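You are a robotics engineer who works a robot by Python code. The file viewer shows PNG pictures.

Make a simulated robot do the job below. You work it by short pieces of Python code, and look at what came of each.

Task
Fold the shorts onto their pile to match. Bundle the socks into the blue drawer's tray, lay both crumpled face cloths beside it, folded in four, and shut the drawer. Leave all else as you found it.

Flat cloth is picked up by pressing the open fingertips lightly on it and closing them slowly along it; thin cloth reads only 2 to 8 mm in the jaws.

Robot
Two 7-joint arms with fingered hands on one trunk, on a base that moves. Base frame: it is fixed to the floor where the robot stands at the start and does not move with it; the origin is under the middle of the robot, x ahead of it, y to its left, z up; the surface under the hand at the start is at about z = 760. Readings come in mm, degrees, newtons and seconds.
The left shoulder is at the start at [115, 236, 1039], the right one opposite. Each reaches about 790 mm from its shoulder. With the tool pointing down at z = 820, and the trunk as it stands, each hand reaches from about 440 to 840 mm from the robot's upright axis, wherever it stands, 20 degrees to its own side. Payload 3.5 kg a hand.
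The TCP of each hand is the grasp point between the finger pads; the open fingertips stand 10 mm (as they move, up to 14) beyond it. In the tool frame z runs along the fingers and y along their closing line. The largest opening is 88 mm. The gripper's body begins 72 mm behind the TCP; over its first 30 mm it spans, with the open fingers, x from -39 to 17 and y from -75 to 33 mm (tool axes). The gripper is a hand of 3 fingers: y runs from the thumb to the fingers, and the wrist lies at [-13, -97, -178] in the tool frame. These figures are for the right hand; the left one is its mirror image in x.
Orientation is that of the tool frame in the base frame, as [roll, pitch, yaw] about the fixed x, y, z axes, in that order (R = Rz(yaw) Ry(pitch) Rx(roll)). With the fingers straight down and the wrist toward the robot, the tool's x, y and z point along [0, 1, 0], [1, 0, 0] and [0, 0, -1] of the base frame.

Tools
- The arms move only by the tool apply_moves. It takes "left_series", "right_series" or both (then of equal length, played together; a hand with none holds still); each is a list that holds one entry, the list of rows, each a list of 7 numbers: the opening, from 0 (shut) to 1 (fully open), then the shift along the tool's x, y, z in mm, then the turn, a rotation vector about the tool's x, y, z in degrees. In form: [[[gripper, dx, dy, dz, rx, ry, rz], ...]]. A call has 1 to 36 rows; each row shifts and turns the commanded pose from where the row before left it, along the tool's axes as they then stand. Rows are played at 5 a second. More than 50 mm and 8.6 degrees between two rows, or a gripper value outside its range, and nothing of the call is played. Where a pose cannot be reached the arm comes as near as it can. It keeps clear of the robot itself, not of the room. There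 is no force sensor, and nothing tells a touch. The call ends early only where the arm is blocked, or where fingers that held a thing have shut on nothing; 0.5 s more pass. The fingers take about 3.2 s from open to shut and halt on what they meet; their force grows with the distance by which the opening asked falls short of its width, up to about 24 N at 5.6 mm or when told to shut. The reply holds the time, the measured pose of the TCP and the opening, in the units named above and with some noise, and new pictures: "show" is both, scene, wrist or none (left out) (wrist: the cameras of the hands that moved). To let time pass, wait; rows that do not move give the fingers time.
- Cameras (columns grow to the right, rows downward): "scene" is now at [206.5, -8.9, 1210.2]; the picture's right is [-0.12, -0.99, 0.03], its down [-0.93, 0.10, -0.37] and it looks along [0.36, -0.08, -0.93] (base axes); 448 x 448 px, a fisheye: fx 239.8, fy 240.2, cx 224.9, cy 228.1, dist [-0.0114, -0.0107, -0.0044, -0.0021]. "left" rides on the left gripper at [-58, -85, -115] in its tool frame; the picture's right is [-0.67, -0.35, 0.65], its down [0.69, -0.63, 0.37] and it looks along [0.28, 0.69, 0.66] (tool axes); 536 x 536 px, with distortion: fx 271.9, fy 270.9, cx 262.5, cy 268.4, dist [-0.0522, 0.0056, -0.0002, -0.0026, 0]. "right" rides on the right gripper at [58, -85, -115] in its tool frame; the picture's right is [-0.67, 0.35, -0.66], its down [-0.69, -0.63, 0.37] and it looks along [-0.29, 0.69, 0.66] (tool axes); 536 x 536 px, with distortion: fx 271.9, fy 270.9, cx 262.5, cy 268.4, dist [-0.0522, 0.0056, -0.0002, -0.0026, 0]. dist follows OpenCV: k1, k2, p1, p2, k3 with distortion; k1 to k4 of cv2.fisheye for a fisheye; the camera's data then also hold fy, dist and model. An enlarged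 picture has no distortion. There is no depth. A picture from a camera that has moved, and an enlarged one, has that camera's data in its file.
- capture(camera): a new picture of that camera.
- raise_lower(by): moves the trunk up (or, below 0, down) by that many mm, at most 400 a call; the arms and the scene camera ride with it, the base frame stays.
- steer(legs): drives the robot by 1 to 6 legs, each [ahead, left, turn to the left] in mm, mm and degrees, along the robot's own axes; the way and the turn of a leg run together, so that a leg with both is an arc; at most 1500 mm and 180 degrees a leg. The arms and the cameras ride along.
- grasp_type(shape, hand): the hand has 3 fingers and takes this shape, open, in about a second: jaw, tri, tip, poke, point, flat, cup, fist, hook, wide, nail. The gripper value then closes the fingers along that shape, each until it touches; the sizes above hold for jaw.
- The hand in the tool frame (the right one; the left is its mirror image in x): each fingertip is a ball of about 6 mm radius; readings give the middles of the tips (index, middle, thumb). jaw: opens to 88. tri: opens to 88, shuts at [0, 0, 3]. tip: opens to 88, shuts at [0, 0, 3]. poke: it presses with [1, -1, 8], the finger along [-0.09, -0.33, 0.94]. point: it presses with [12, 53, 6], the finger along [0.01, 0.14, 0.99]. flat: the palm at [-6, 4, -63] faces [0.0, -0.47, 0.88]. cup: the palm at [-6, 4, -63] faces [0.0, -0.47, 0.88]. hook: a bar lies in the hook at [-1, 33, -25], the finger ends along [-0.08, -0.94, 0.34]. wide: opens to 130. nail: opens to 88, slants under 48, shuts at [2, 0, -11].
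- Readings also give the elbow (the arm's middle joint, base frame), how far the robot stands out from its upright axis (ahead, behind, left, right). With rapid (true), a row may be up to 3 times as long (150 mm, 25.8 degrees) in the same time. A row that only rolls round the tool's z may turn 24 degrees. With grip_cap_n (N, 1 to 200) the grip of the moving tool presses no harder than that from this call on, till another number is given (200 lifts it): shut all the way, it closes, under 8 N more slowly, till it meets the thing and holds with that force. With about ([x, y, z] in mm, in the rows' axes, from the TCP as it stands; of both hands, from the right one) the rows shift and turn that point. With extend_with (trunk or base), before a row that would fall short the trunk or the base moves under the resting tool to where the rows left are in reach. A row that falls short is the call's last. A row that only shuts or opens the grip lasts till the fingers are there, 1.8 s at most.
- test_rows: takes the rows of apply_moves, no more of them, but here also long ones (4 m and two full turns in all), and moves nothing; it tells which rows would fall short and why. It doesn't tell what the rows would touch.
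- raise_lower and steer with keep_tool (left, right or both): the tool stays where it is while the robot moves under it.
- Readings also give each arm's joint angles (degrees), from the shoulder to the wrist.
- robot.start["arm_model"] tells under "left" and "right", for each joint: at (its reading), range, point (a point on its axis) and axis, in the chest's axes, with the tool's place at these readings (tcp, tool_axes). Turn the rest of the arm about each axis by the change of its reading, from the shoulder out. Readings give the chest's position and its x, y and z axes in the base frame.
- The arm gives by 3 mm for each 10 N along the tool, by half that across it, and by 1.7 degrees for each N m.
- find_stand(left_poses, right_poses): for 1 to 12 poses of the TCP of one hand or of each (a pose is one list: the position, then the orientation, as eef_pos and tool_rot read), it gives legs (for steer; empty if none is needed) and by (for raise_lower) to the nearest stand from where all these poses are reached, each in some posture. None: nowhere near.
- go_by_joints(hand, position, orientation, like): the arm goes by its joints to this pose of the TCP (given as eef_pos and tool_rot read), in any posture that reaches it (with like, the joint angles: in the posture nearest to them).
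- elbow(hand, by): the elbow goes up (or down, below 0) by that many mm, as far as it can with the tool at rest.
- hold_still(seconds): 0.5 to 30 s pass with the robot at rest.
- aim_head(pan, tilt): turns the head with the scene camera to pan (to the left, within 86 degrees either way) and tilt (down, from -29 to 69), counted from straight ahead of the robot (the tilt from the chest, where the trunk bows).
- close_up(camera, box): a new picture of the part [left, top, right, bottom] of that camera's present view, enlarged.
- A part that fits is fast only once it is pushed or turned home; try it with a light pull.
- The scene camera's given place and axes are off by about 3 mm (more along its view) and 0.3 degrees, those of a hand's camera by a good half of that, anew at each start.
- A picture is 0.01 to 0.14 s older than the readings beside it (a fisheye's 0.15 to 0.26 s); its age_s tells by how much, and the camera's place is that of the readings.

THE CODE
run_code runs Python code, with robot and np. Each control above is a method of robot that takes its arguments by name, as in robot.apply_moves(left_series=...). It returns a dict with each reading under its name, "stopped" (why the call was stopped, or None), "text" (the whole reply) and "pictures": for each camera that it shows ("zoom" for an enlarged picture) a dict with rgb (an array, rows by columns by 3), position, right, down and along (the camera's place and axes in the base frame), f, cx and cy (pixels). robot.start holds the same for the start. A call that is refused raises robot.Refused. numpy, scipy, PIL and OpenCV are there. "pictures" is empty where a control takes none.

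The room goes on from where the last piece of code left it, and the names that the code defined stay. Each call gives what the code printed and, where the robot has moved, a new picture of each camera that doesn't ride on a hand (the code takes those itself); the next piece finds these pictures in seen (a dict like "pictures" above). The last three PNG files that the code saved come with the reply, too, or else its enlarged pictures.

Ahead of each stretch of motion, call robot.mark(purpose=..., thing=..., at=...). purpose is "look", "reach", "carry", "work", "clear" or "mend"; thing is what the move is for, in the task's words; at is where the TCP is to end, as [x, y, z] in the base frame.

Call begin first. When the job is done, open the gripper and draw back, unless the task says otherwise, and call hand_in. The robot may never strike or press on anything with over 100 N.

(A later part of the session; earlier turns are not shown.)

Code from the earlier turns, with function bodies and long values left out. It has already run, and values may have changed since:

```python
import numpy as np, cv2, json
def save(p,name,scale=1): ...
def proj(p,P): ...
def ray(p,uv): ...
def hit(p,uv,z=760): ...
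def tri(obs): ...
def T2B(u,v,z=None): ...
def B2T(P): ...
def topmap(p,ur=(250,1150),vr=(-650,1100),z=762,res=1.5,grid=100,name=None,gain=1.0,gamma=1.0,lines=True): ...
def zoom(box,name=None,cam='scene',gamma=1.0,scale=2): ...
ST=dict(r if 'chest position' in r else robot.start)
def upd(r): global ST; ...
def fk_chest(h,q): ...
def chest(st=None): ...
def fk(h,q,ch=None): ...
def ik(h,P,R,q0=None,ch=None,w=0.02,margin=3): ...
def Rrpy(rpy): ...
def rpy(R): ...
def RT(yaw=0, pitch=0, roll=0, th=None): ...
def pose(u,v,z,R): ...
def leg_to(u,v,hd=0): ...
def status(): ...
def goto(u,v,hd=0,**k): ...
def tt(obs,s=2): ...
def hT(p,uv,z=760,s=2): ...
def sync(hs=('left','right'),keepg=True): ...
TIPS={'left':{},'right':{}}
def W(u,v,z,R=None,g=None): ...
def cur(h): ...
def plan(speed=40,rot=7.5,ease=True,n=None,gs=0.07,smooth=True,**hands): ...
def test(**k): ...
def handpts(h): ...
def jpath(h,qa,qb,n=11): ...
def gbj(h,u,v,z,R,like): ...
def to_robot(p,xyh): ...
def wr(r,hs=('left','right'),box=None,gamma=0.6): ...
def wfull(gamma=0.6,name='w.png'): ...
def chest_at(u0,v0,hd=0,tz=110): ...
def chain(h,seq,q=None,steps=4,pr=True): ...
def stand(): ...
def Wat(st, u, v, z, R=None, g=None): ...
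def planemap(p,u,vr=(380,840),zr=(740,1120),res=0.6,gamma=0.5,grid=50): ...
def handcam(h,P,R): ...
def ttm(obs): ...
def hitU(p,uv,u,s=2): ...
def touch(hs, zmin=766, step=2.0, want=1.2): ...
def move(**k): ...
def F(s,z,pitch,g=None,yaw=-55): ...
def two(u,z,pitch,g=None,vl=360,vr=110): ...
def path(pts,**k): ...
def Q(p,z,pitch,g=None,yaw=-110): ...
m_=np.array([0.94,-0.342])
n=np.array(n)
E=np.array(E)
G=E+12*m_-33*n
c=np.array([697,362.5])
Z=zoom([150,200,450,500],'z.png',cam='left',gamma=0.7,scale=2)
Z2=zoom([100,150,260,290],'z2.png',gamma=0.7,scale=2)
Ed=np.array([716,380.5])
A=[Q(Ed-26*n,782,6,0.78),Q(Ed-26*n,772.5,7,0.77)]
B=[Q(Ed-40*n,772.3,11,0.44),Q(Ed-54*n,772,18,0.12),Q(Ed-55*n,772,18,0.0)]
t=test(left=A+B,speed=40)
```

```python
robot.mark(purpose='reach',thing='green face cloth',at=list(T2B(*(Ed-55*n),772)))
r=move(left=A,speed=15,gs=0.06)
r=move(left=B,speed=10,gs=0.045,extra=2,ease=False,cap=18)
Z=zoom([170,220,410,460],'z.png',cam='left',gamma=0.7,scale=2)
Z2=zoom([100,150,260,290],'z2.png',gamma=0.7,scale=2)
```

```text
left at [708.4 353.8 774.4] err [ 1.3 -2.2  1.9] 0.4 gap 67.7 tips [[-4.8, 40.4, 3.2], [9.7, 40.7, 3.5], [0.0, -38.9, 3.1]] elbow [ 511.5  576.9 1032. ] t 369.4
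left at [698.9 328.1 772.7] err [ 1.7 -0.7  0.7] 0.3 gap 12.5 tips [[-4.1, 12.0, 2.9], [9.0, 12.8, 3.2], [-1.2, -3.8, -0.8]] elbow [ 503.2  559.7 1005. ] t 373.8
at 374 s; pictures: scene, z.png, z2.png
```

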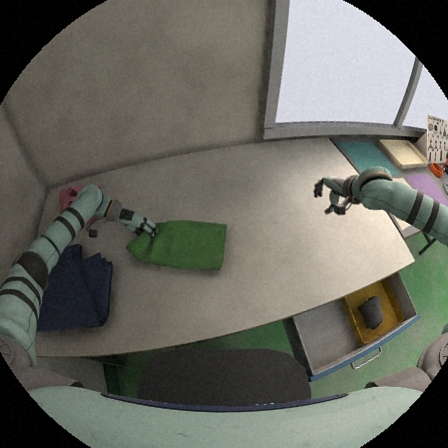

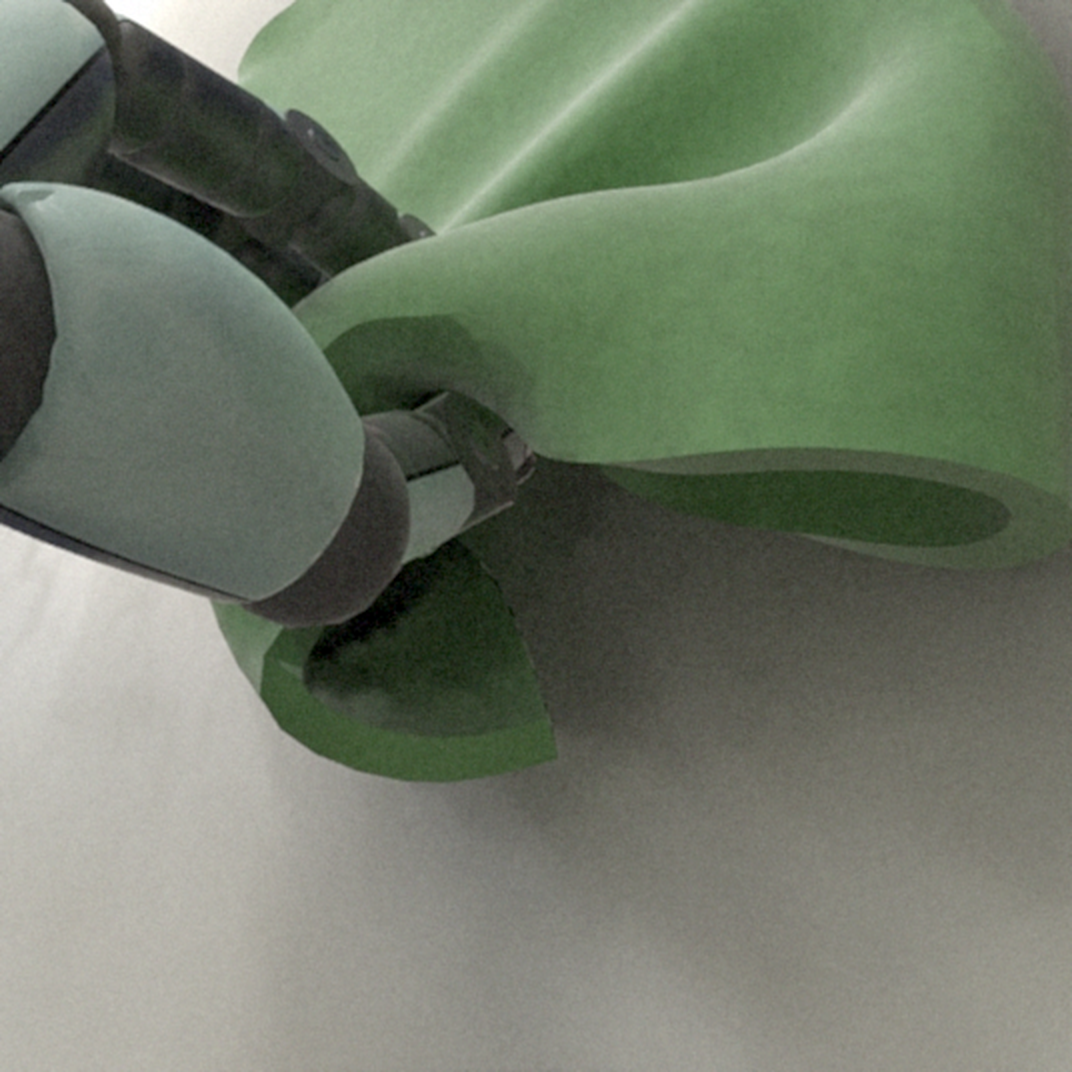

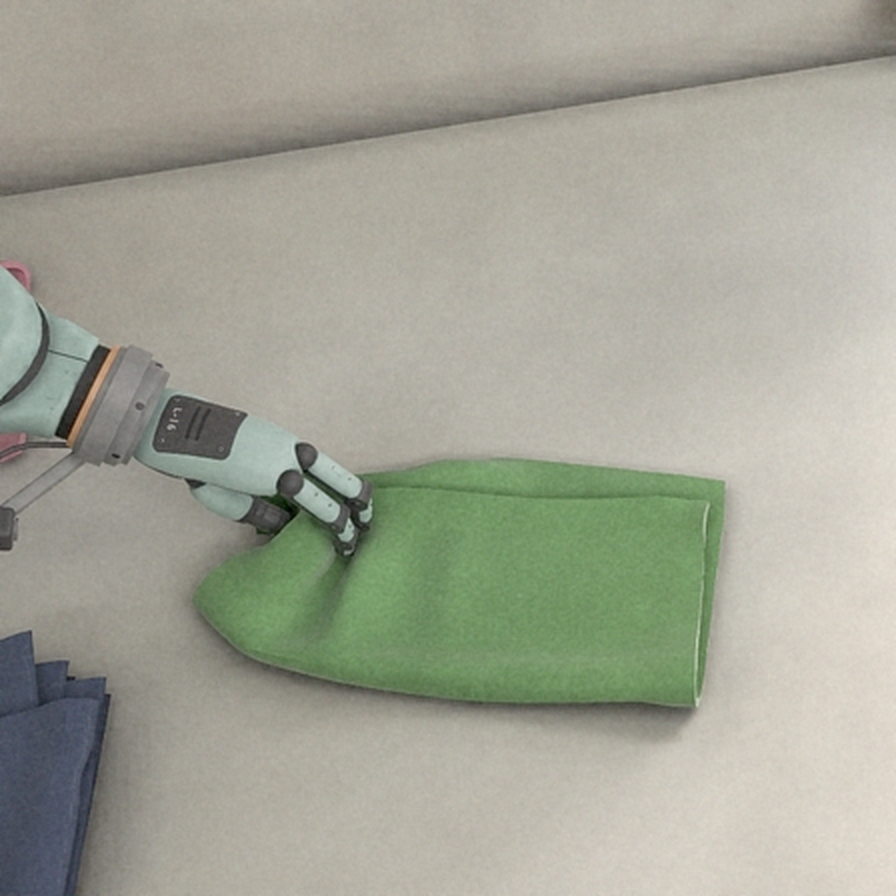

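```python
def SL(s,l): return s*n+l*m_
L0=544.5
P1=[Q(SL(538,L0),806,6),Q(SL(505,L0),858,-12),Q(SL(455,L0),862,-28)]
P2=[Q(SL(420,L0),830,-38),Q(SL(408,L0),803,-42)]
t=test(left=P1+P2,speed=25); print(t['text'][:100])
robot.mark(purpose='work',thing='green face cloth',at=list(T2B(*SL(408,L0),803)))
r=move(left=P1,speed=22,rot=6)
Z=zoom([130,160,480,510],'z.png',cam='left',gamma=0.7,scale=2)
Z2=zoom([100,150,260,290],'z2.png',gamma=0.7,scale=2)
```

```text
12 rows: every row is in reach
left fingertips at the last pose, as now bent (base frame): [[521.0, 427.0, 792.0], [534.0, 427.0, 792.0], [524.0, 435.0, 805.0]]
every row is in reach
left fingertips at the last pose, as now bent (base frame): [[521.0, 427.0, 79
left at [668.  240.5 860.9] err [ 0.6 -0.9 -1.1] 0.1 gap 10.2 tips [[-5.7, 11.4, 2.7], [8.8, 10.3, 2.3], [-0.8, -4.2, 0.0]] elbow [ 563.1  500.9 1103. ] t 376.9
at 377 s; pictures: scene, z.png, z2.png
```

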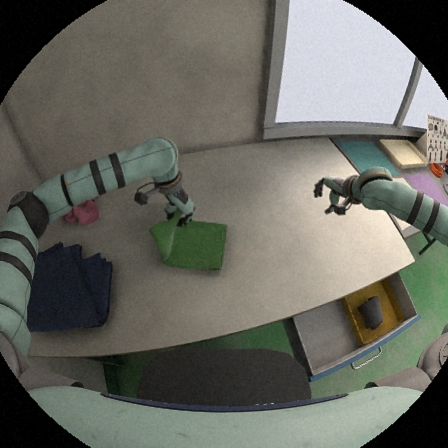

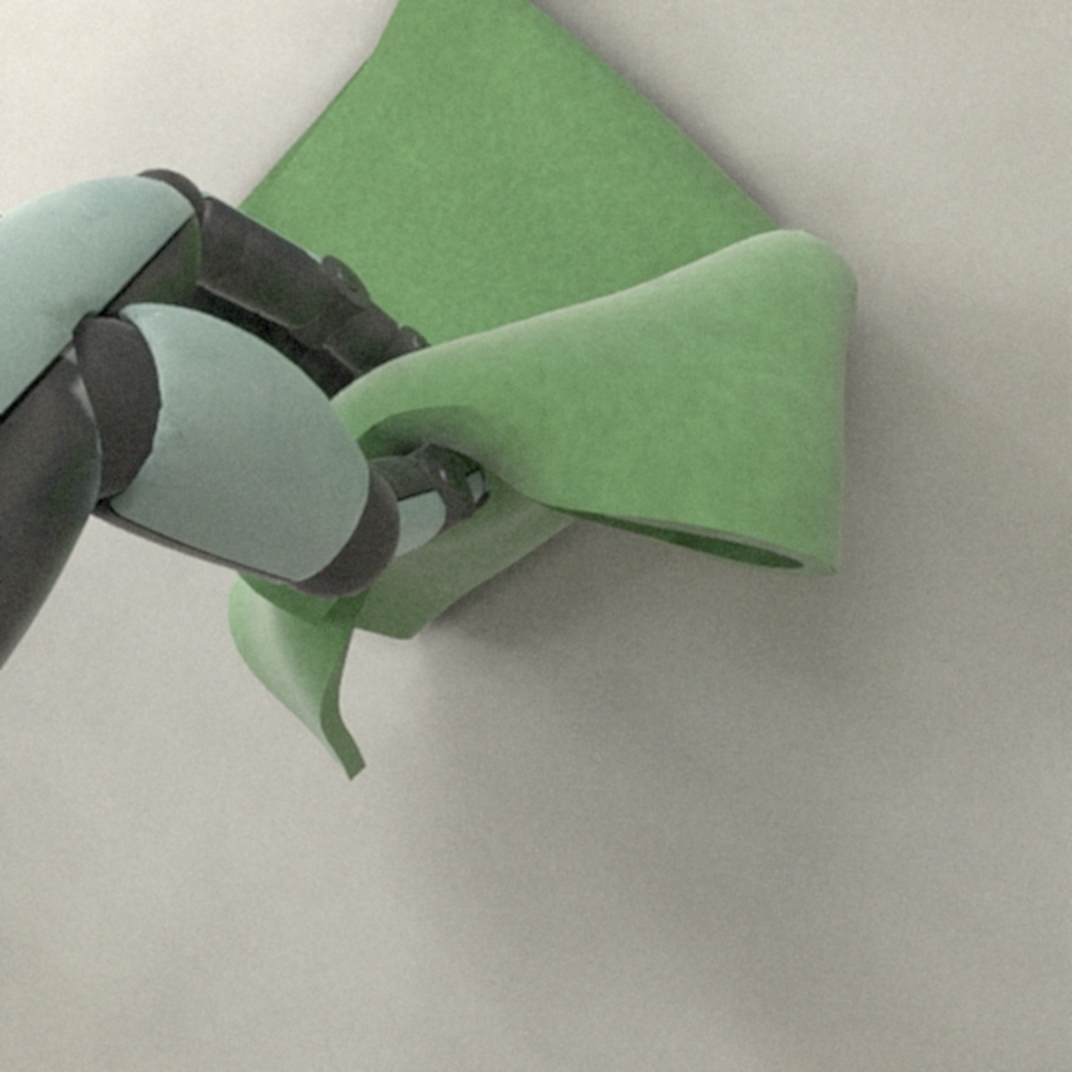

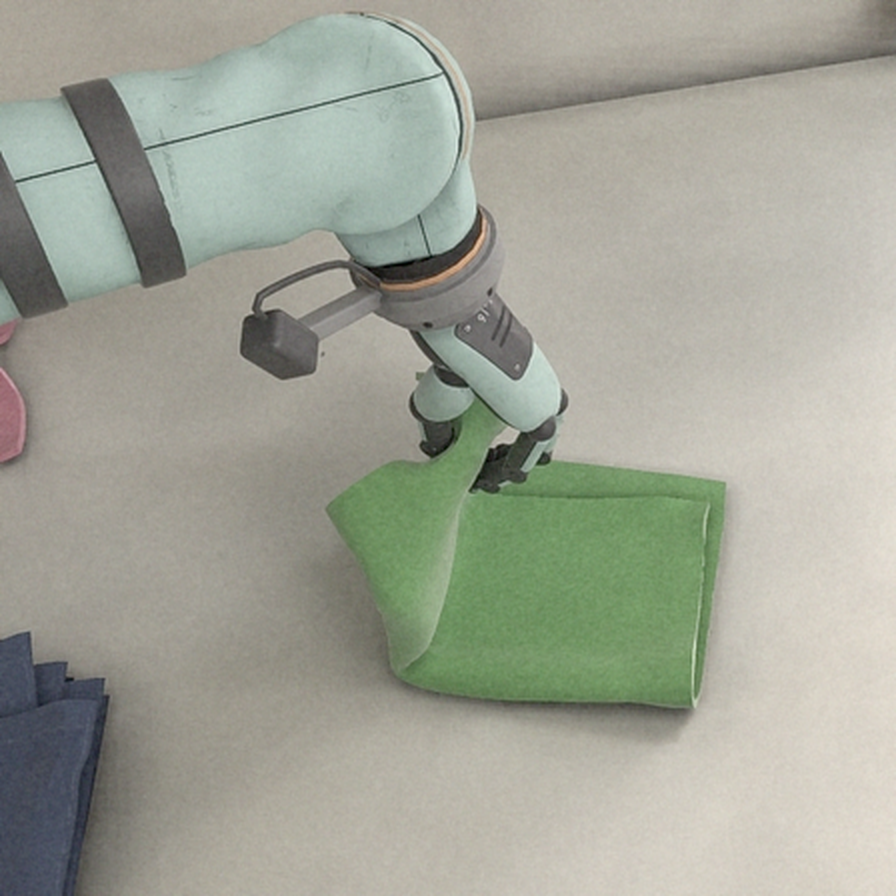

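```python
r=move(left=P2,speed=16,rot=6)
Z=zoom([130,160,480,510],'z.png',cam='left',gamma=0.7,scale=2)
Z2=zoom([130,180,250,290],'z2.png',gamma=0.7,scale=2)
```

```text
left at [652.5 195.9 801.9] err [ 1.1 -1.4 -1.1] 0.3 gap 10.2 tips [[-5.9, 10.0, 2.9], [8.8, 10.3, 2.3], [-0.7, -4.8, -0.7]] elbow [ 557.8  410.9 1079. ] t 378.7
at 379 s; pictures: scene, z.png, z2.png
```

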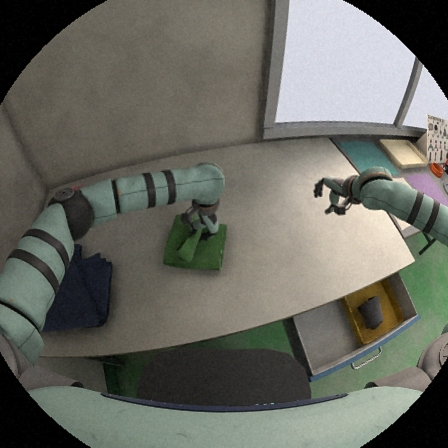

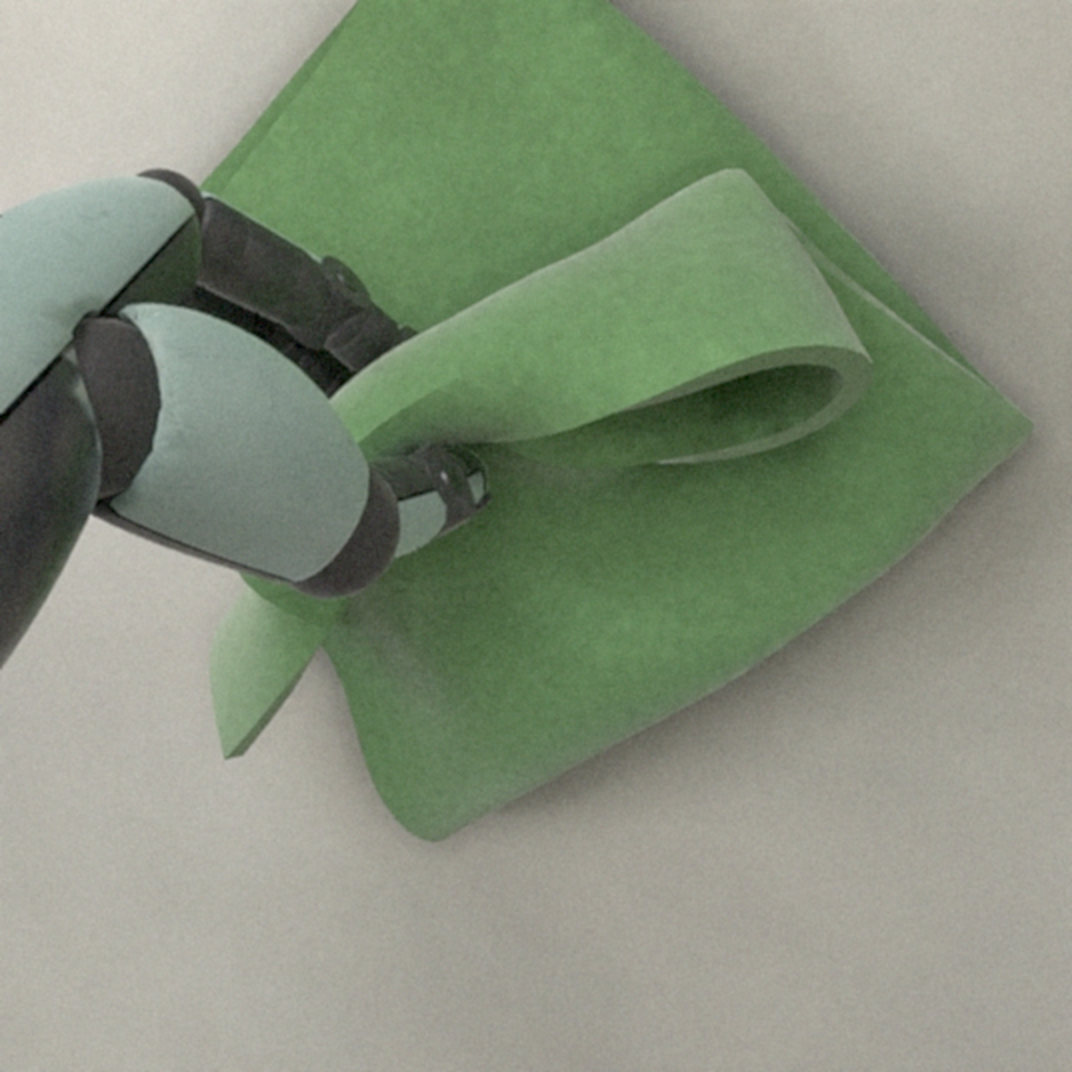

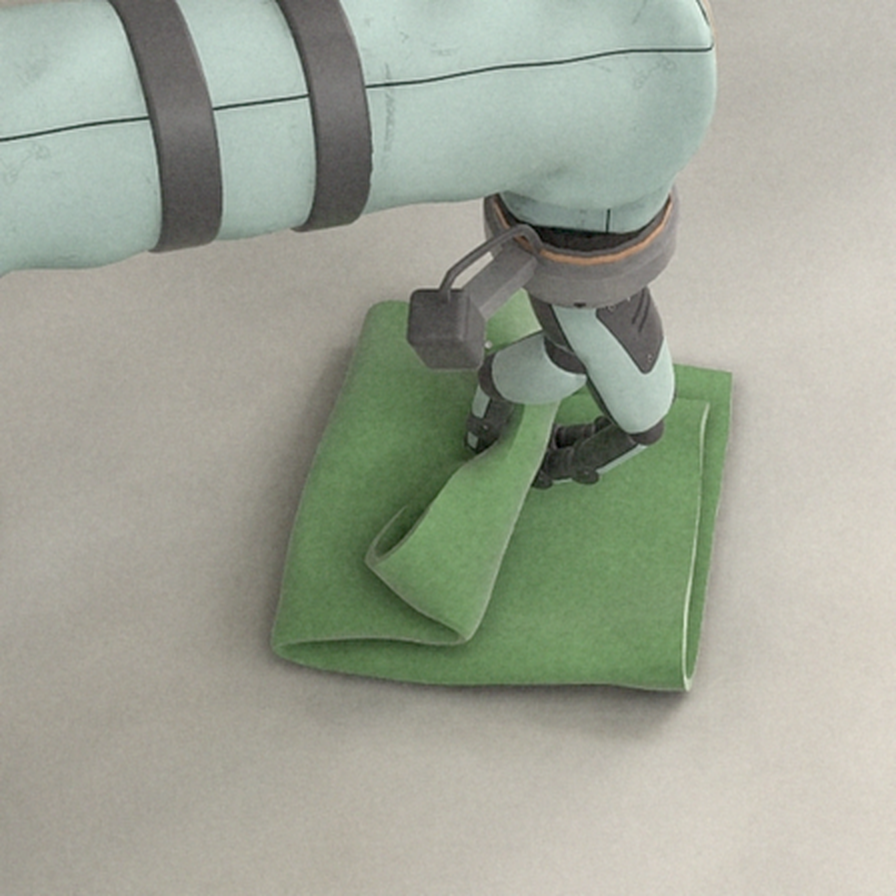

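```python
def sl(P): return np.array([P[:2]@n,P[:2]@m_,P[2]]).round(0)
for nm,uv,z in [('fold near',(273,648),775),('fold far',(370,305),780),('fold mid',(312,460),778),('R near',(690,688),770),('R far',(731,374),765),('R top far',(709,402),770)]:
    print(nm,sl(hT(Z2,uv,z)))
for nm,a,b in [('fold near',(1031,428),(273,648)),('kink',(735,170),(468,641)),('corner',(868,358),(367,562)),('fold far',(432,840),(372,303))]:
    X,e=ttm([(Z,a,2),(Z2,b,2)]); print(nm,sl(X),e)
```

```text
fold near [484. 459. 775.]
fold far [481. 623. 780.]
fold mid [488. 543. 778.]
R near [323. 460. 770.]
R far [321. 612. 765.]
R top far [329. 593. 770.]
fold near [487. 462. 769.] [0.1, 0.1]
kink [408. 467. 780.] [0.7, 0.7]
corner [442. 478. 815.] [2.4, 2.4]
fold far [485. 637. 765.] [1.2, 1.2]
at 379 s; pictures: none, as the robot has not moved
```

```python
r=move(left=[Q(SL(376,540),802,-42)],speed=14,rot=6)
r=move(left=[Q(SL(372,540),801,-34,0.25),Q(SL(366,540),798,-15,0.52)],speed=14,rot=5,gs=0.07,extra=1,ease=False)
Z=zoom([130,160,480,510],'z.png',cam='left',gamma=0.7,scale=2)
Z2=zoom([130,180,250,290],'z2.png',gamma=0.7,scale=2)
```

```text
left at [636.6 167.5 801.3] err [ 0.5 -1.3 -0.7] 0.2 gap 10.2 tips [[-5.9, 10.0, 2.9], [8.8, 10.3, 2.3], [-0.7, -4.8, -0.7]] elbow [ 553.1  386.9 1077. ] t 380.1
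left at [634.1 158.  797.3] err [ 1.3 -1.3 -0.7] 0.2 gap 43.6 tips [[-5.8, 29.3, 3.0], [8.6, 28.0, 3.1], [0.4, -28.8, 2.8]] elbow [ 546.1  460.4 1042. ] t 382.2
at 382 s; pictures: scene, z.png, z2.png
```

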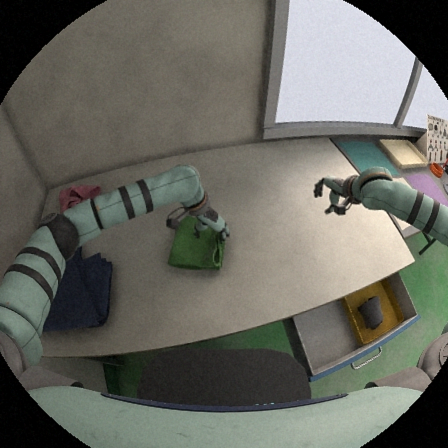

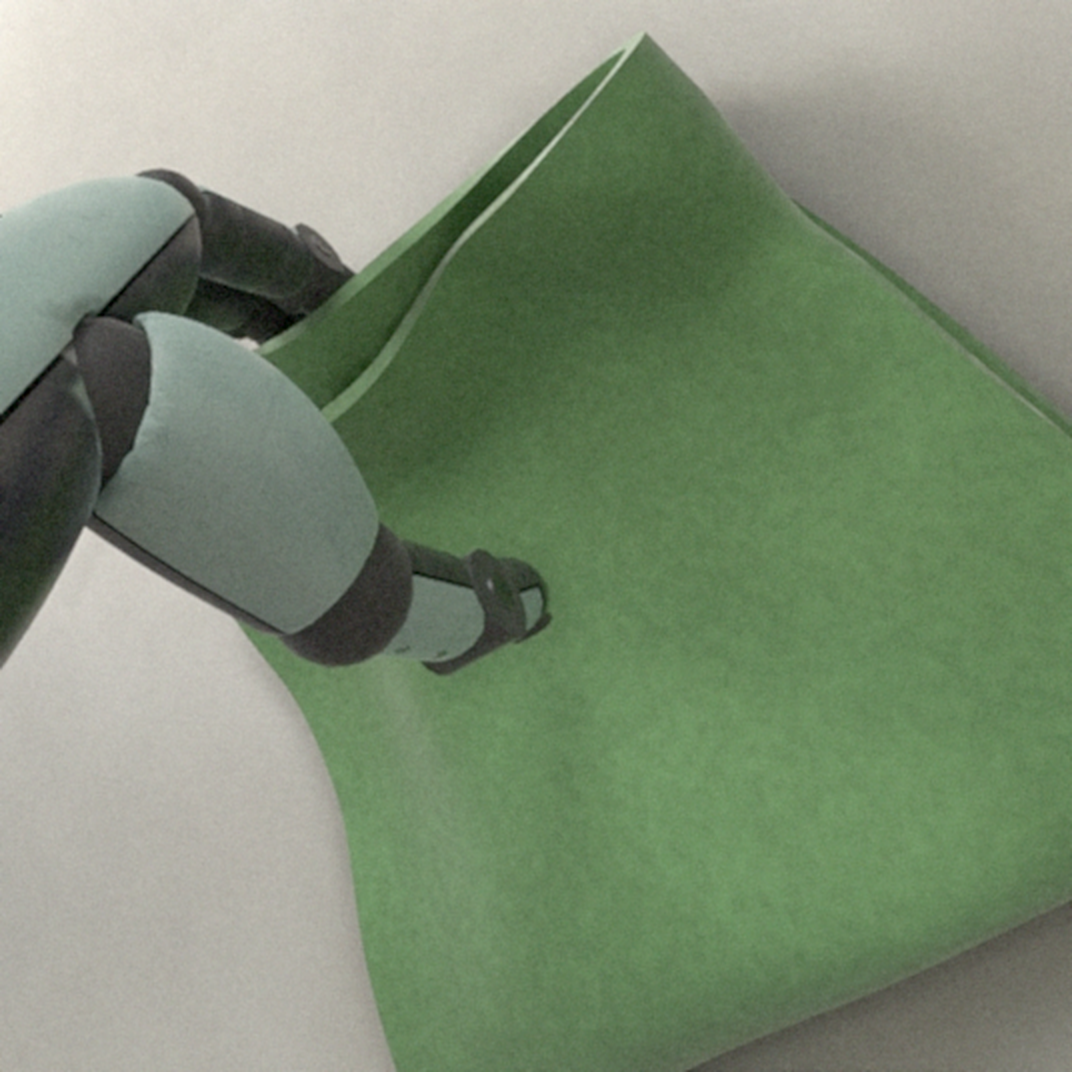

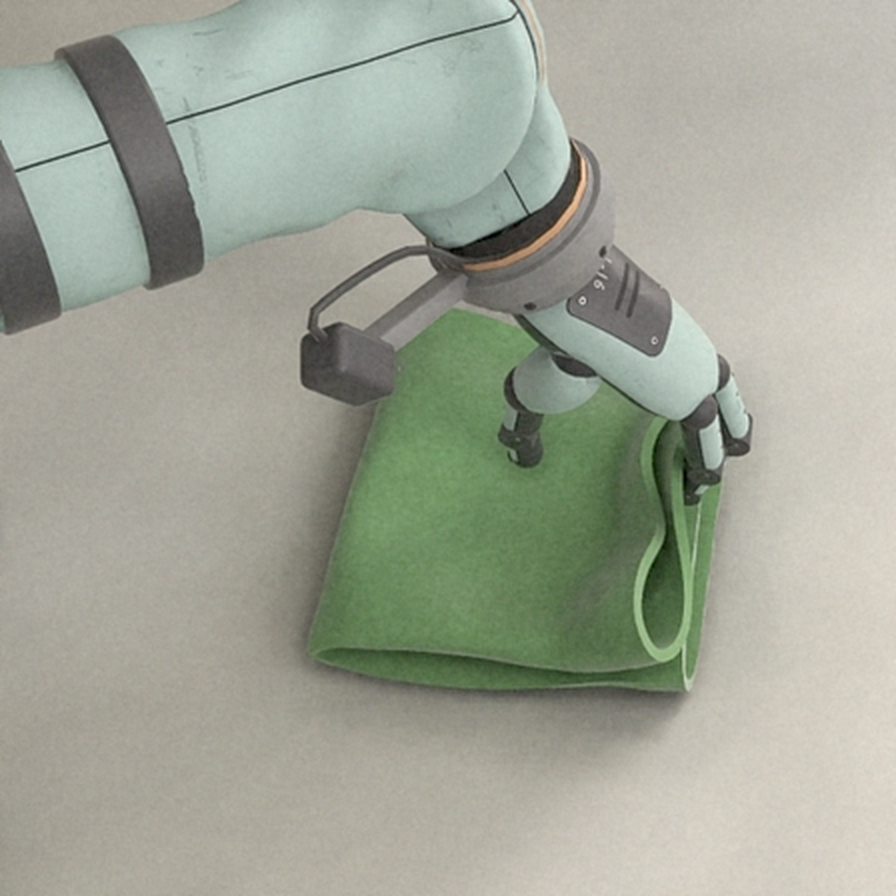

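```python
robot.mark(purpose='clear',thing='green face cloth',at=list(T2B(*SL(325,540),850)))
r=move(left=[Q(SL(335,540),802,-12,0.6),Q(SL(312,540),818,-8,0.66),Q(SL(325,540),852,-4,0.7)],speed=18,rot=5,gs=0.07)
Z=zoom([130,160,536,536],'z.png',cam='left',gamma=0.7,scale=2)
Z2=zoom([130,180,250,290],'z2.png',gamma=0.7,scale=2)
print(ST['stands out'])
```

```text
left at [619.5 119.4 851.6] err [ 0.7 -1.4 -0.4] 0.2 gap 61.4 tips [[-5.1, 36.3, 2.9], [9.4, 37.3, 2.6], [1.0, -37.0, 3.7]] elbow [ 551.3  462.5 1053. ] t 384.3
[590.0, 250.0, 390.0, 560.0]
at 384 s; pictures: scene, z.png, z2.png
```

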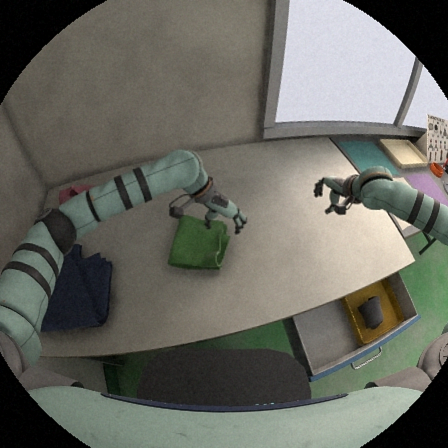

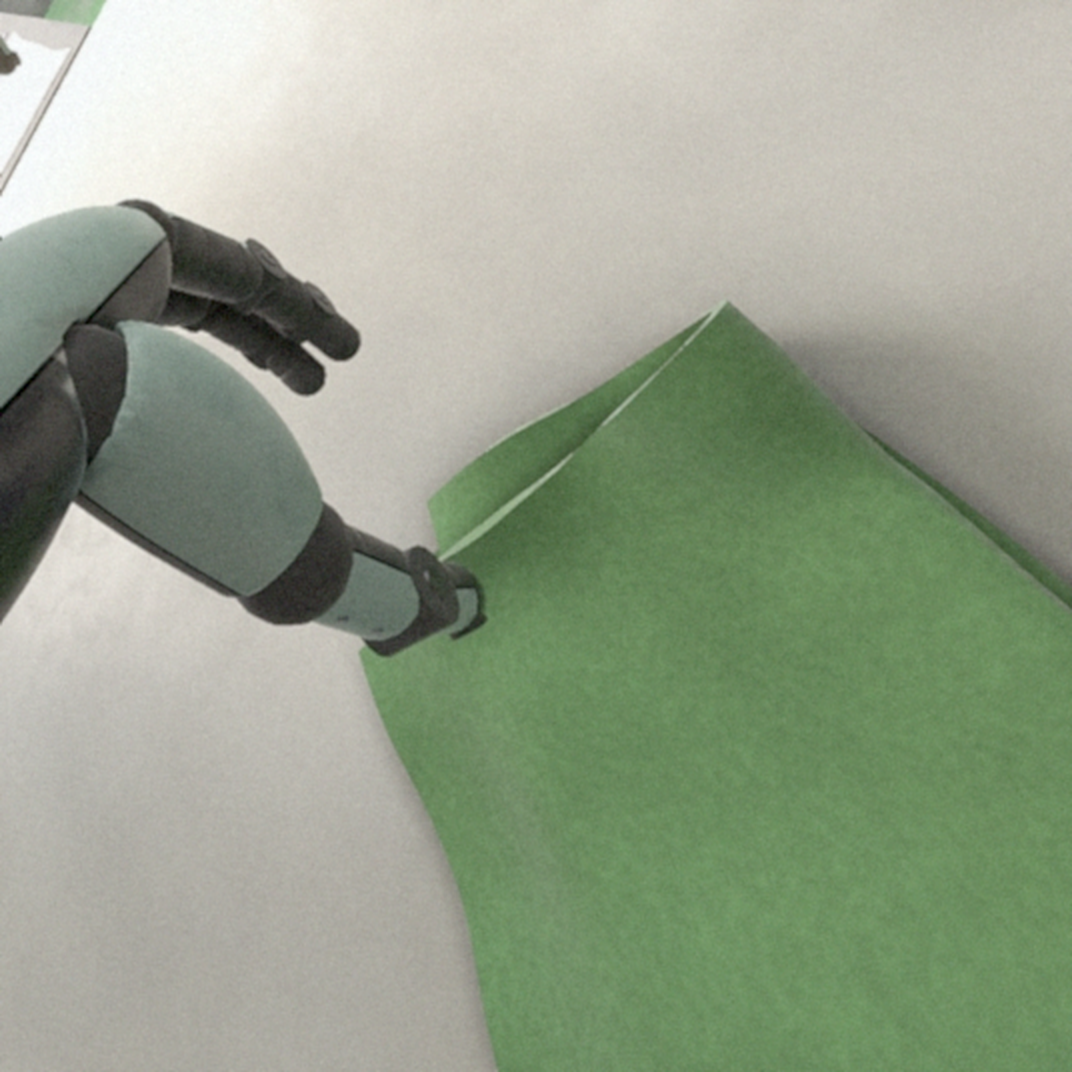

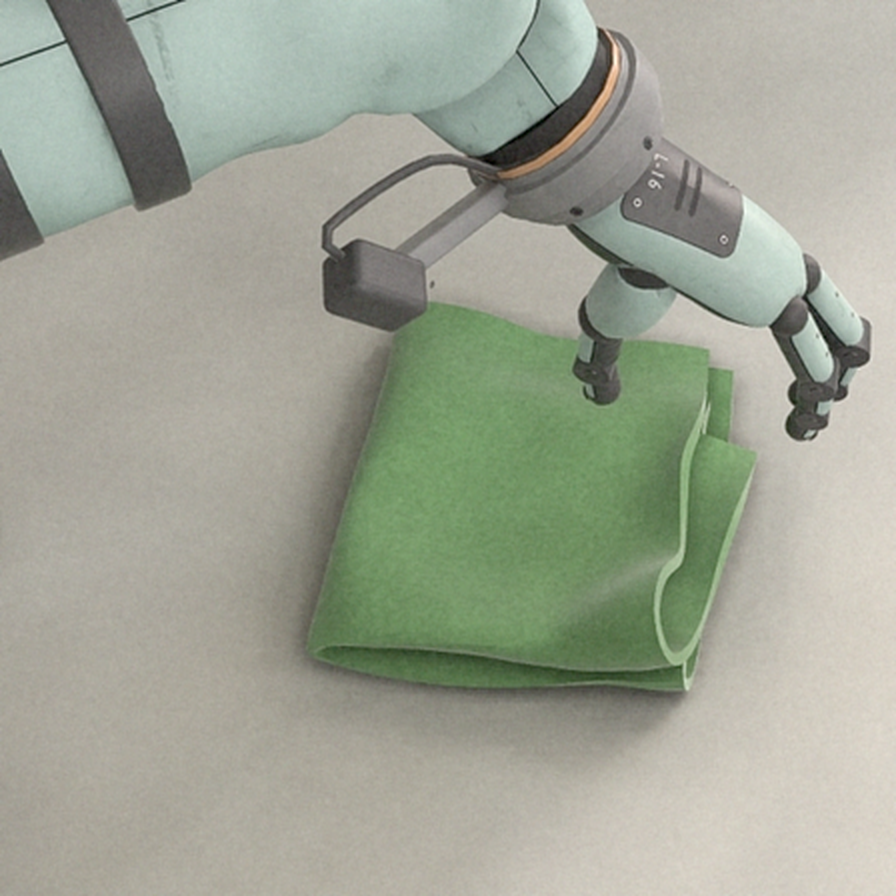

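```python
for nm,a,b in [('inner corner',(428,502),(755,452)),('top near',(727,303),(677,662)),('top far',(360,653),(709,350))]:
    X,e=ttm([(Z,a,2),(Z2,b,2)]); print(nm,sl(X),e)
for nm,uv,z in [('fold near',(308,653),770),('fold mid',(352,490),778),('fold far',(400,335),780),('far top',(440,303),785),('low near',(690,688),770),('low far',(733,371),765)]:
    print(nm,sl(hT(Z2,uv,z)))
Z3=zoom([195,205,240,275],'z3.png',gamma=0.7,scale=2)
```

```text
inner corner [307. 567. 774.] [1.5, 1.5]
top near [327. 460. 793.] [0.5, 0.5]
top far [331. 619. 773.] [1.4, 1.4]
fold near [472. 460. 770.]
fold mid [468. 529. 778.]
fold far [464. 607. 780.]
far top [449. 622. 785.]
low near [323. 460. 770.]
low far [321. 612. 765.]
at 384 s; pictures: z3.png
```

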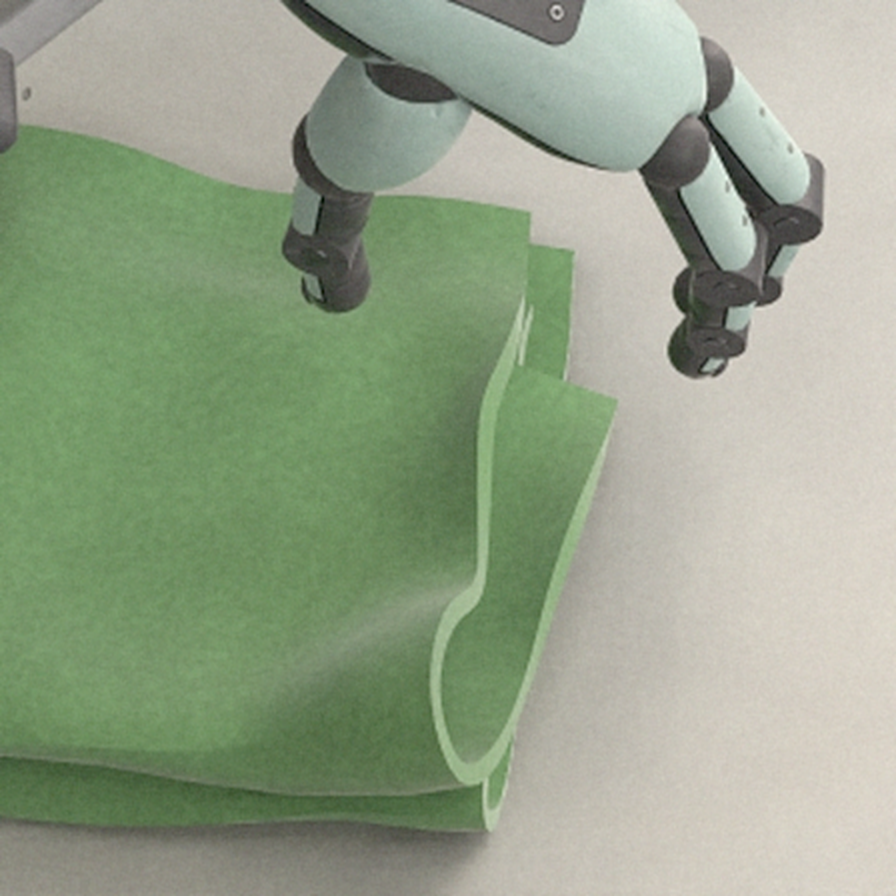

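```python
L1=540
A=[Q(SL(420,L1),846,5,0.68),Q(SL(450,L1),812,10,0.68),Q(SL(450,L1),775.5,10,0.68)]
B=[Q(SL(439,L1),775,15,0.42),Q(SL(428,L1),774.5,24,0.14),Q(SL(427,L1),774.5,24,0.0)]
t=test(left=A+B,speed=30); print(t['text'][:40])
if 'every row' in t['text']:
    robot.mark(purpose='reach',thing='green face cloth',at=list(T2B(*SL(427,L1),775)))
    r=move(left=A,speed=24,rot=6)
    Z=zoom([150,200,450,500],'z0.png',cam='left',gamma=0.7,scale=1.5)
    print('err',sl(B2T(ST['left_eef_pos'])))
```

```text
18 rows: every row is in reach
left fingertips at the last pose, as now bent (base frame): [[516.0, 418.0, 786.0], [530.0, 419.0, 786.0], [519.0, 485.0, 756.0]]
every row is in reach
left fingertips at
left at [662.  237.3 776.5] err [ 0.5 -1.   1. ] 0.2 gap 60.4 tips [[-5.1, 36.3, 2.9], [9.4, 37.3, 2.6], [1.0, -37.0, 3.7]] elbow [505.9 540.2 996. ] t 386.8
err [449. 541. 776.]
at 387 s; pictures: scene, z0.png
```

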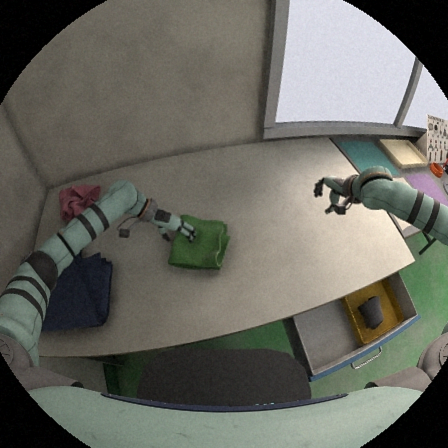

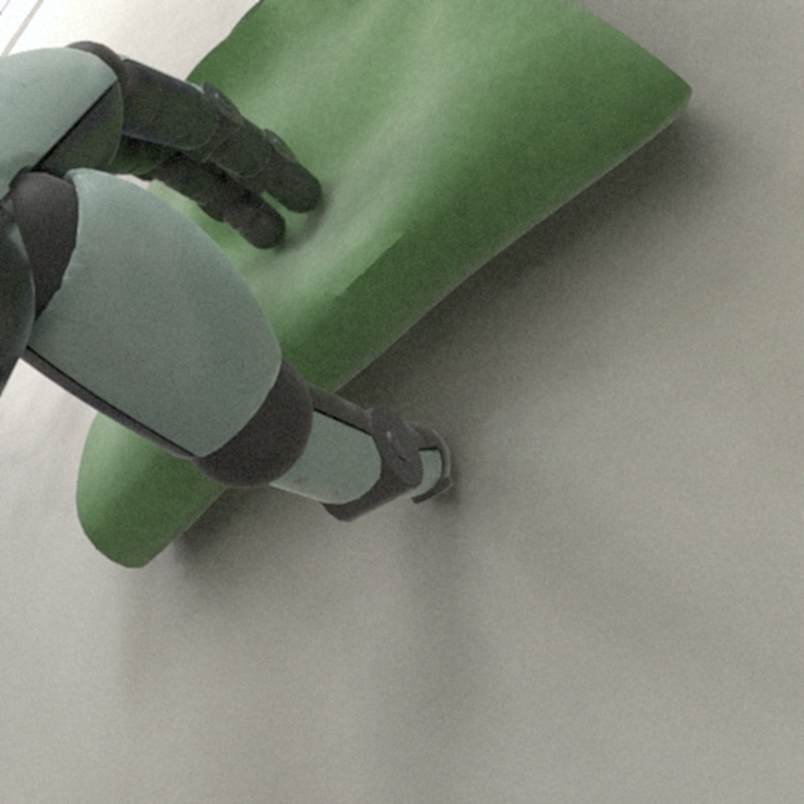

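```python
r=move(left=B,speed=10,gs=0.05,extra=2,ease=False,cap=16)
Z=zoom([150,180,470,500],'z.png',cam='left',gamma=0.7,scale=1.6)
Z2=zoom([130,180,250,290],'z2.png',gamma=0.7,scale=2)
```

```text
left at [654.5 216.3 774.9] err [ 0.9 -0.4  0.4] 0.2 gap 19.5 tips [[-4.9, 15.0, 3.3], [10.2, 16.3, 3.0], [-2.7, -7.2, -0.4]] elbow [492.6 524.1 971. ] t 390.4
at 390 s; pictures: scene, z.png, z2.png
```

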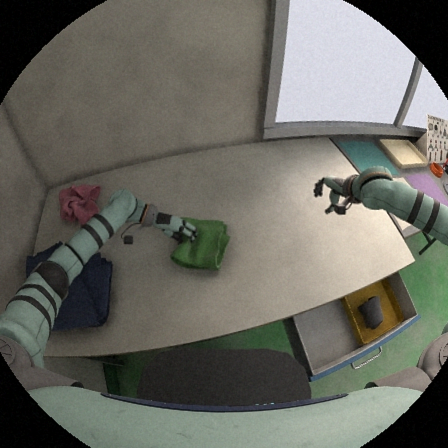

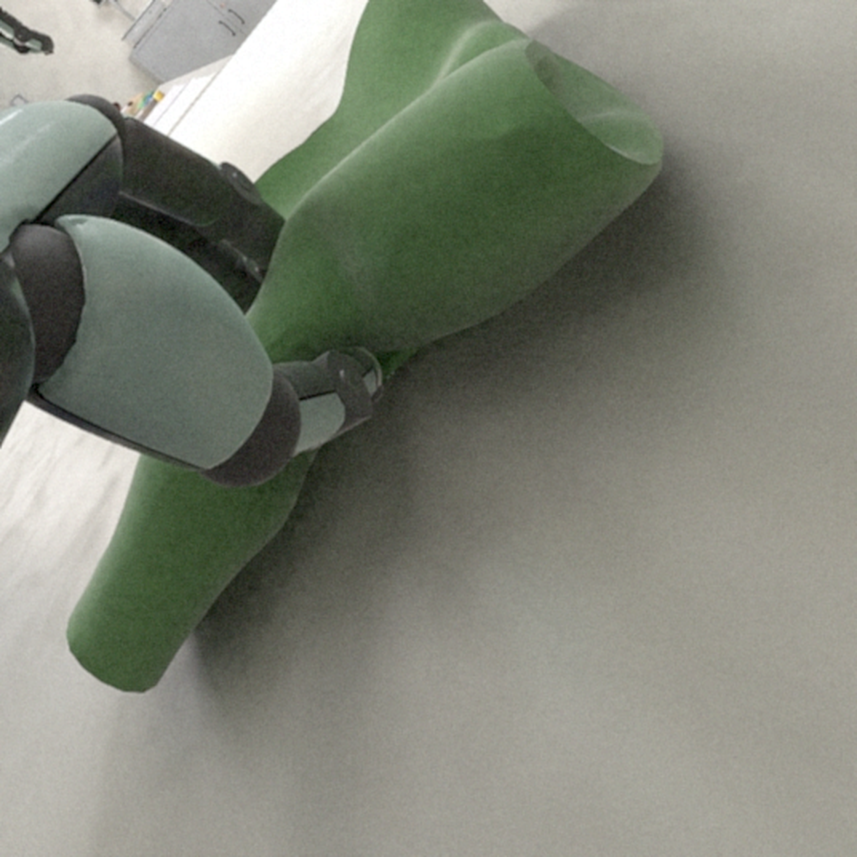

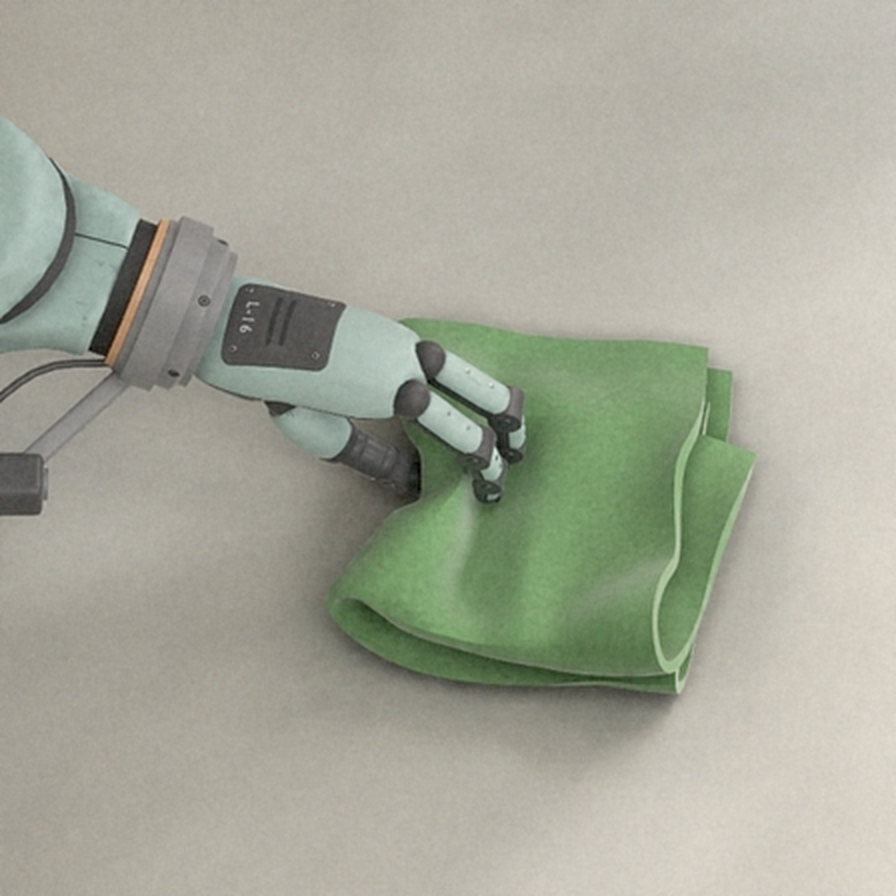

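```python
s0=(145.8,235.9,-14.4,110)
cur=B2T(ST['left_eef_pos'])
for S in [(-230,-200,0,0),(-230,-150,-10,0),(-250,-230,0,0)]:
    print(S)
    def rel(a,l,z,yaw,pitch,st):
        h=np.radians(st[2]); return (round(st[0]+a*np.cos(h)-l*np.sin(h)),round(st[1]+a*np.sin(h)+l*np.cos(h)),z,RT(yaw+st[2],pitch),st)
    chain('left',[(cur[0],cur[1],775,RT(-110,24),s0),(650,230,930,RT(-104,-15),s0),rel(500,115,930,-90,-15,S[:3]+(110,)),(290,-60,860,RT(-90,-15),S),(290,-45,735,RT(-90,-20),S),(325,-140,660,RT(-90,-35),S),(325,-185,670,RT(-90,-15),S)])
    chain('right',[(600,-150,900,RT(0,5),s0),rel(535,-260,900,14,5,S[:3]+(110,)),(200,-350,800,RT(0,-15),S),(200,-350,722,RT(0,-20),S),(60,-350,722,RT(0,-28),S)])
```

```text
(-230, -200, 0, 0)
l (np.float64(654.5446542281875), np.float64(216.250908949078), 775) (145.8, 235.9, -14.4, 110) e 0 [ 45.  34. -40.  62. 137. -81. -68.] elb [492. 520. 970.] wr [721. 363. 898.]
l (650, 230, 930) (145.8, 235.9, -14.4, 110) e 0 [ 73.  50. -59.  94. 119. -89.  -8.] elb [ 556.  535. 1114.] wr [ 674.  273. 1127.]
l (270, -85, 930) (-230, -200, 0, 110) e 0 [ 74.  48. -59.  91. 119. -90.  -9.] elb [  98.  182. 1114.] wr [ 283.  -37. 1127.]
l (290, -60, 860) (-230, -200, 0, 0) e 0 [ 84.  59. -55. 100. 126. -95.  -3.] elb [ 128.  213. 1018.] wr [ 303.  -12. 1057.]
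l (290, -45, 735) (-230, -200, 0, 0) e 0 [ 72.  53. -59.  96. 109. -88. -10.] elb [119. 205. 953.] wr [303. -15. 935.]
l (325, -140, 660) (-230, -200, 0, 0) e 0 [ 81.  24. -70.  65.  99. -93.  -6.] elb [162.  56. 924.] wr [ 338. -163.  861.]
l (325, -185, 670) (-230, -200, 0, 0) e 0 [ 75.  26. -61.  69.  99. -80. -16.] elb [151.  78. 905.] wr [ 338. -137.  867.]
r (600, -150, 900) (145.8, 235.9, -14.4, 110) e 0 [ 57.  74. -60. 111.  64. -55.  64.] elb [ 241. -297. 1126.] wr [ 488. -163. 1069.]
r (305, -460, 900) (-230, -200, 0, 110) e 0 [ 57.  74. -60. 111.  63. -56.  65.] elb [  -5. -693. 1126.] wr [ 199. -499. 1069.]
r (200, -350, 800) (-230, -200, 0, 0) e 0 [  81.   67.  -68.  134.   92. -102.  119.] elb [ 102. -645. 1019.] wr [ 152. -363.  997.]
r (200, -350, 722) (-230, -200, 0, 0) e 0 [ 72.  61. -71. 126.  82. -96. 113.] elb [  99. -637.  969.] wr [ 170. -363.  922.]
r (60, -350, 722) (-230, -200, 0, 0) e 17 [  32.   39.  -37.  141.  111. -161.  141.] elb [ -18. -599.  798.] wr [  80. -357.  918.]
(-230, -150, -10, 0)
l (np.float64(654.5446542281875), np.float64(216.250908949078), 775) (145.8, 235.9, -14.4, 110) e 0 [ 45.  34. -40.  62. 137. -81. -68.] elb [492. 520. 970.] wr [721. 363. 898.]
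l (650, 230, 930) (145.8, 235.9, -14.4, 110) e 0 [ 73.  50. -59.  94. 119. -89.  -8.] elb [ 556.  535. 1114.] wr [ 674.  273. 1127.]
l (282, -124, 930) (-230, -150, -10, 110) e 0 [ 74.  48. -59.  91. 119. -90.  -9.] elb [ 159.  169. 1114.] wr [ 303.  -79. 1127.]
l (290, -60, 860) (-230, -150, -10, 0) e 0 [ 79.  69. -53. 109. 124. -90.   4.] elb [ 168.  240. 1027.] wr [ 303.  -12. 1057.]
l (290, -45, 735) (-230, -150, -10, 0) e 0 [ 67.  62. -58. 105. 106. -83.  -2.] elb [160. 233. 964.] wr [303. -15. 935.]
l (325, -140, 660) (-230, -150, -10, 0) e 0 [ 78.  33. -70.  74.  98. -92.   4.] elb [202.  83. 925.] wr [ 338. -163.  861.]
l (325, -185, 670) (-230, -150, -10, 0) e 0 [ 71.  35. -60.  78.  96. -77.  -7.] elb [190. 106. 905.] wr [ 338. -137.  867.]
r (600, -150, 900) (145.8, 235.9, -14.4, 110) e 0 [ 57.  74. -60. 111.  64. -55.  64.] elb [ 241. -297. 1126.] wr [ 488. -163. 1069.]
r (252, -499, 900) (-230, -150, -10, 110) e 0 [ 57.  74. -60. 111.  63. -56.  65.] elb [ -94. -674. 1126.] wr [ 141. -519. 1069.]
r (200, -350, 800) (-230, -150, -10, 0) e 0 [ 83.  61. -68. 126.  91. -98. 105.] elb [  42. -627. 1013.] wr [ 152. -363.  997.]
r (200, -350, 722) (-230, -150, -10, 0) e 0 [ 75.  56. -71. 118.  83. -92.  99.] elb [  41. -616.  965.] wr [ 170. -363.  922.]
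r (60, -350, 722) (-230, -150, -10, 0) e 0 [  57.   58.  -62.  141.   90. -114.  117.] elb [ -18. -640.  915.] wr [  58. -363.  925.]
(-250, -230, 0, 0)
l (np.float64(654.5446542281875), np.float64(216.250908949078), 775) (145.8, 235.9, -14.4, 110) e 0 [ 45.  34. -40.  62. 137. -81. -68.] elb [492. 520. 970.] wr [721. 363. 898.]
l (650, 230, 930) (145.8, 235.9, -14.4, 110) e 0 [ 73.  50. -59.  94. 119. -89.  -8.] elb [ 556.  535. 1114.] wr [ 674.  273. 1127.]
l (250, -115, 930) (-250, -230, 0, 110) e 0 [ 74.  48. -59.  91. 119. -90.  -9.] elb [  78.  152. 1114.] wr [ 263.  -67. 1127.]
l (290, -60, 860) (-250, -230, 0, 0) e 0 [ 83.  61. -54.  95. 129. -97.  -9.] elb [ 103.  190. 1018.] wr [ 303.  -12. 1057.]
l (290, -45, 735) (-250, -230, 0, 0) e 0 [ 71.  55. -57.  91. 112. -89. -17.] elb [ 94. 182. 955.] wr [303. -15. 935.]
l (325, -140, 660) (-250, -230, 0, 0) e 0 [ 80.  26. -68.  62.  99. -93. -11.] elb [142.  38. 925.] wr [ 338. -163.  861.]
l (325, -185, 670) (-250, -230, 0, 0) e 0 [ 75.  28. -59.  66. 102. -81. -22.] elb [131.  58. 908.] wr [ 338. -137.  867.]
r (600, -150, 900) (145.8, 235.9, -14.4, 110) e 0 [ 57.  74. -60. 111.  64. -55.  64.] elb [ 241. -297. 1126.] wr [ 488. -163. 1069.]
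r (285, -490, 900) (-250, -230, 0, 110) e 0 [ 57.  74. -60. 111.  63. -56.  65.] elb [ -25. -723. 1126.] wr [ 179. -529. 1069.]
r (200, -350, 800) (-250, -230, 0, 0) e 0 [  84.   60.  -70.  128.   93. -104.  120.] elb [ 106. -646. 1015.] wr [ 152. -363.  997.]
r (200, -350, 722) (-250, -230, 0, 0) e 0 [ 75.  55. -73. 120.  84. -97. 113.] elb [ 101. -638.  965.] wr [ 170. -363.  922.]
r (60, -350, 722) (-250, -230, 0, 0) e 0 [  54.   50.  -59.  141.   95. -129.  137.] elb [  47. -646.  878.] wr [  58. -363.  925.]
at 390 s; pictures: none, as the robot has not moved
```

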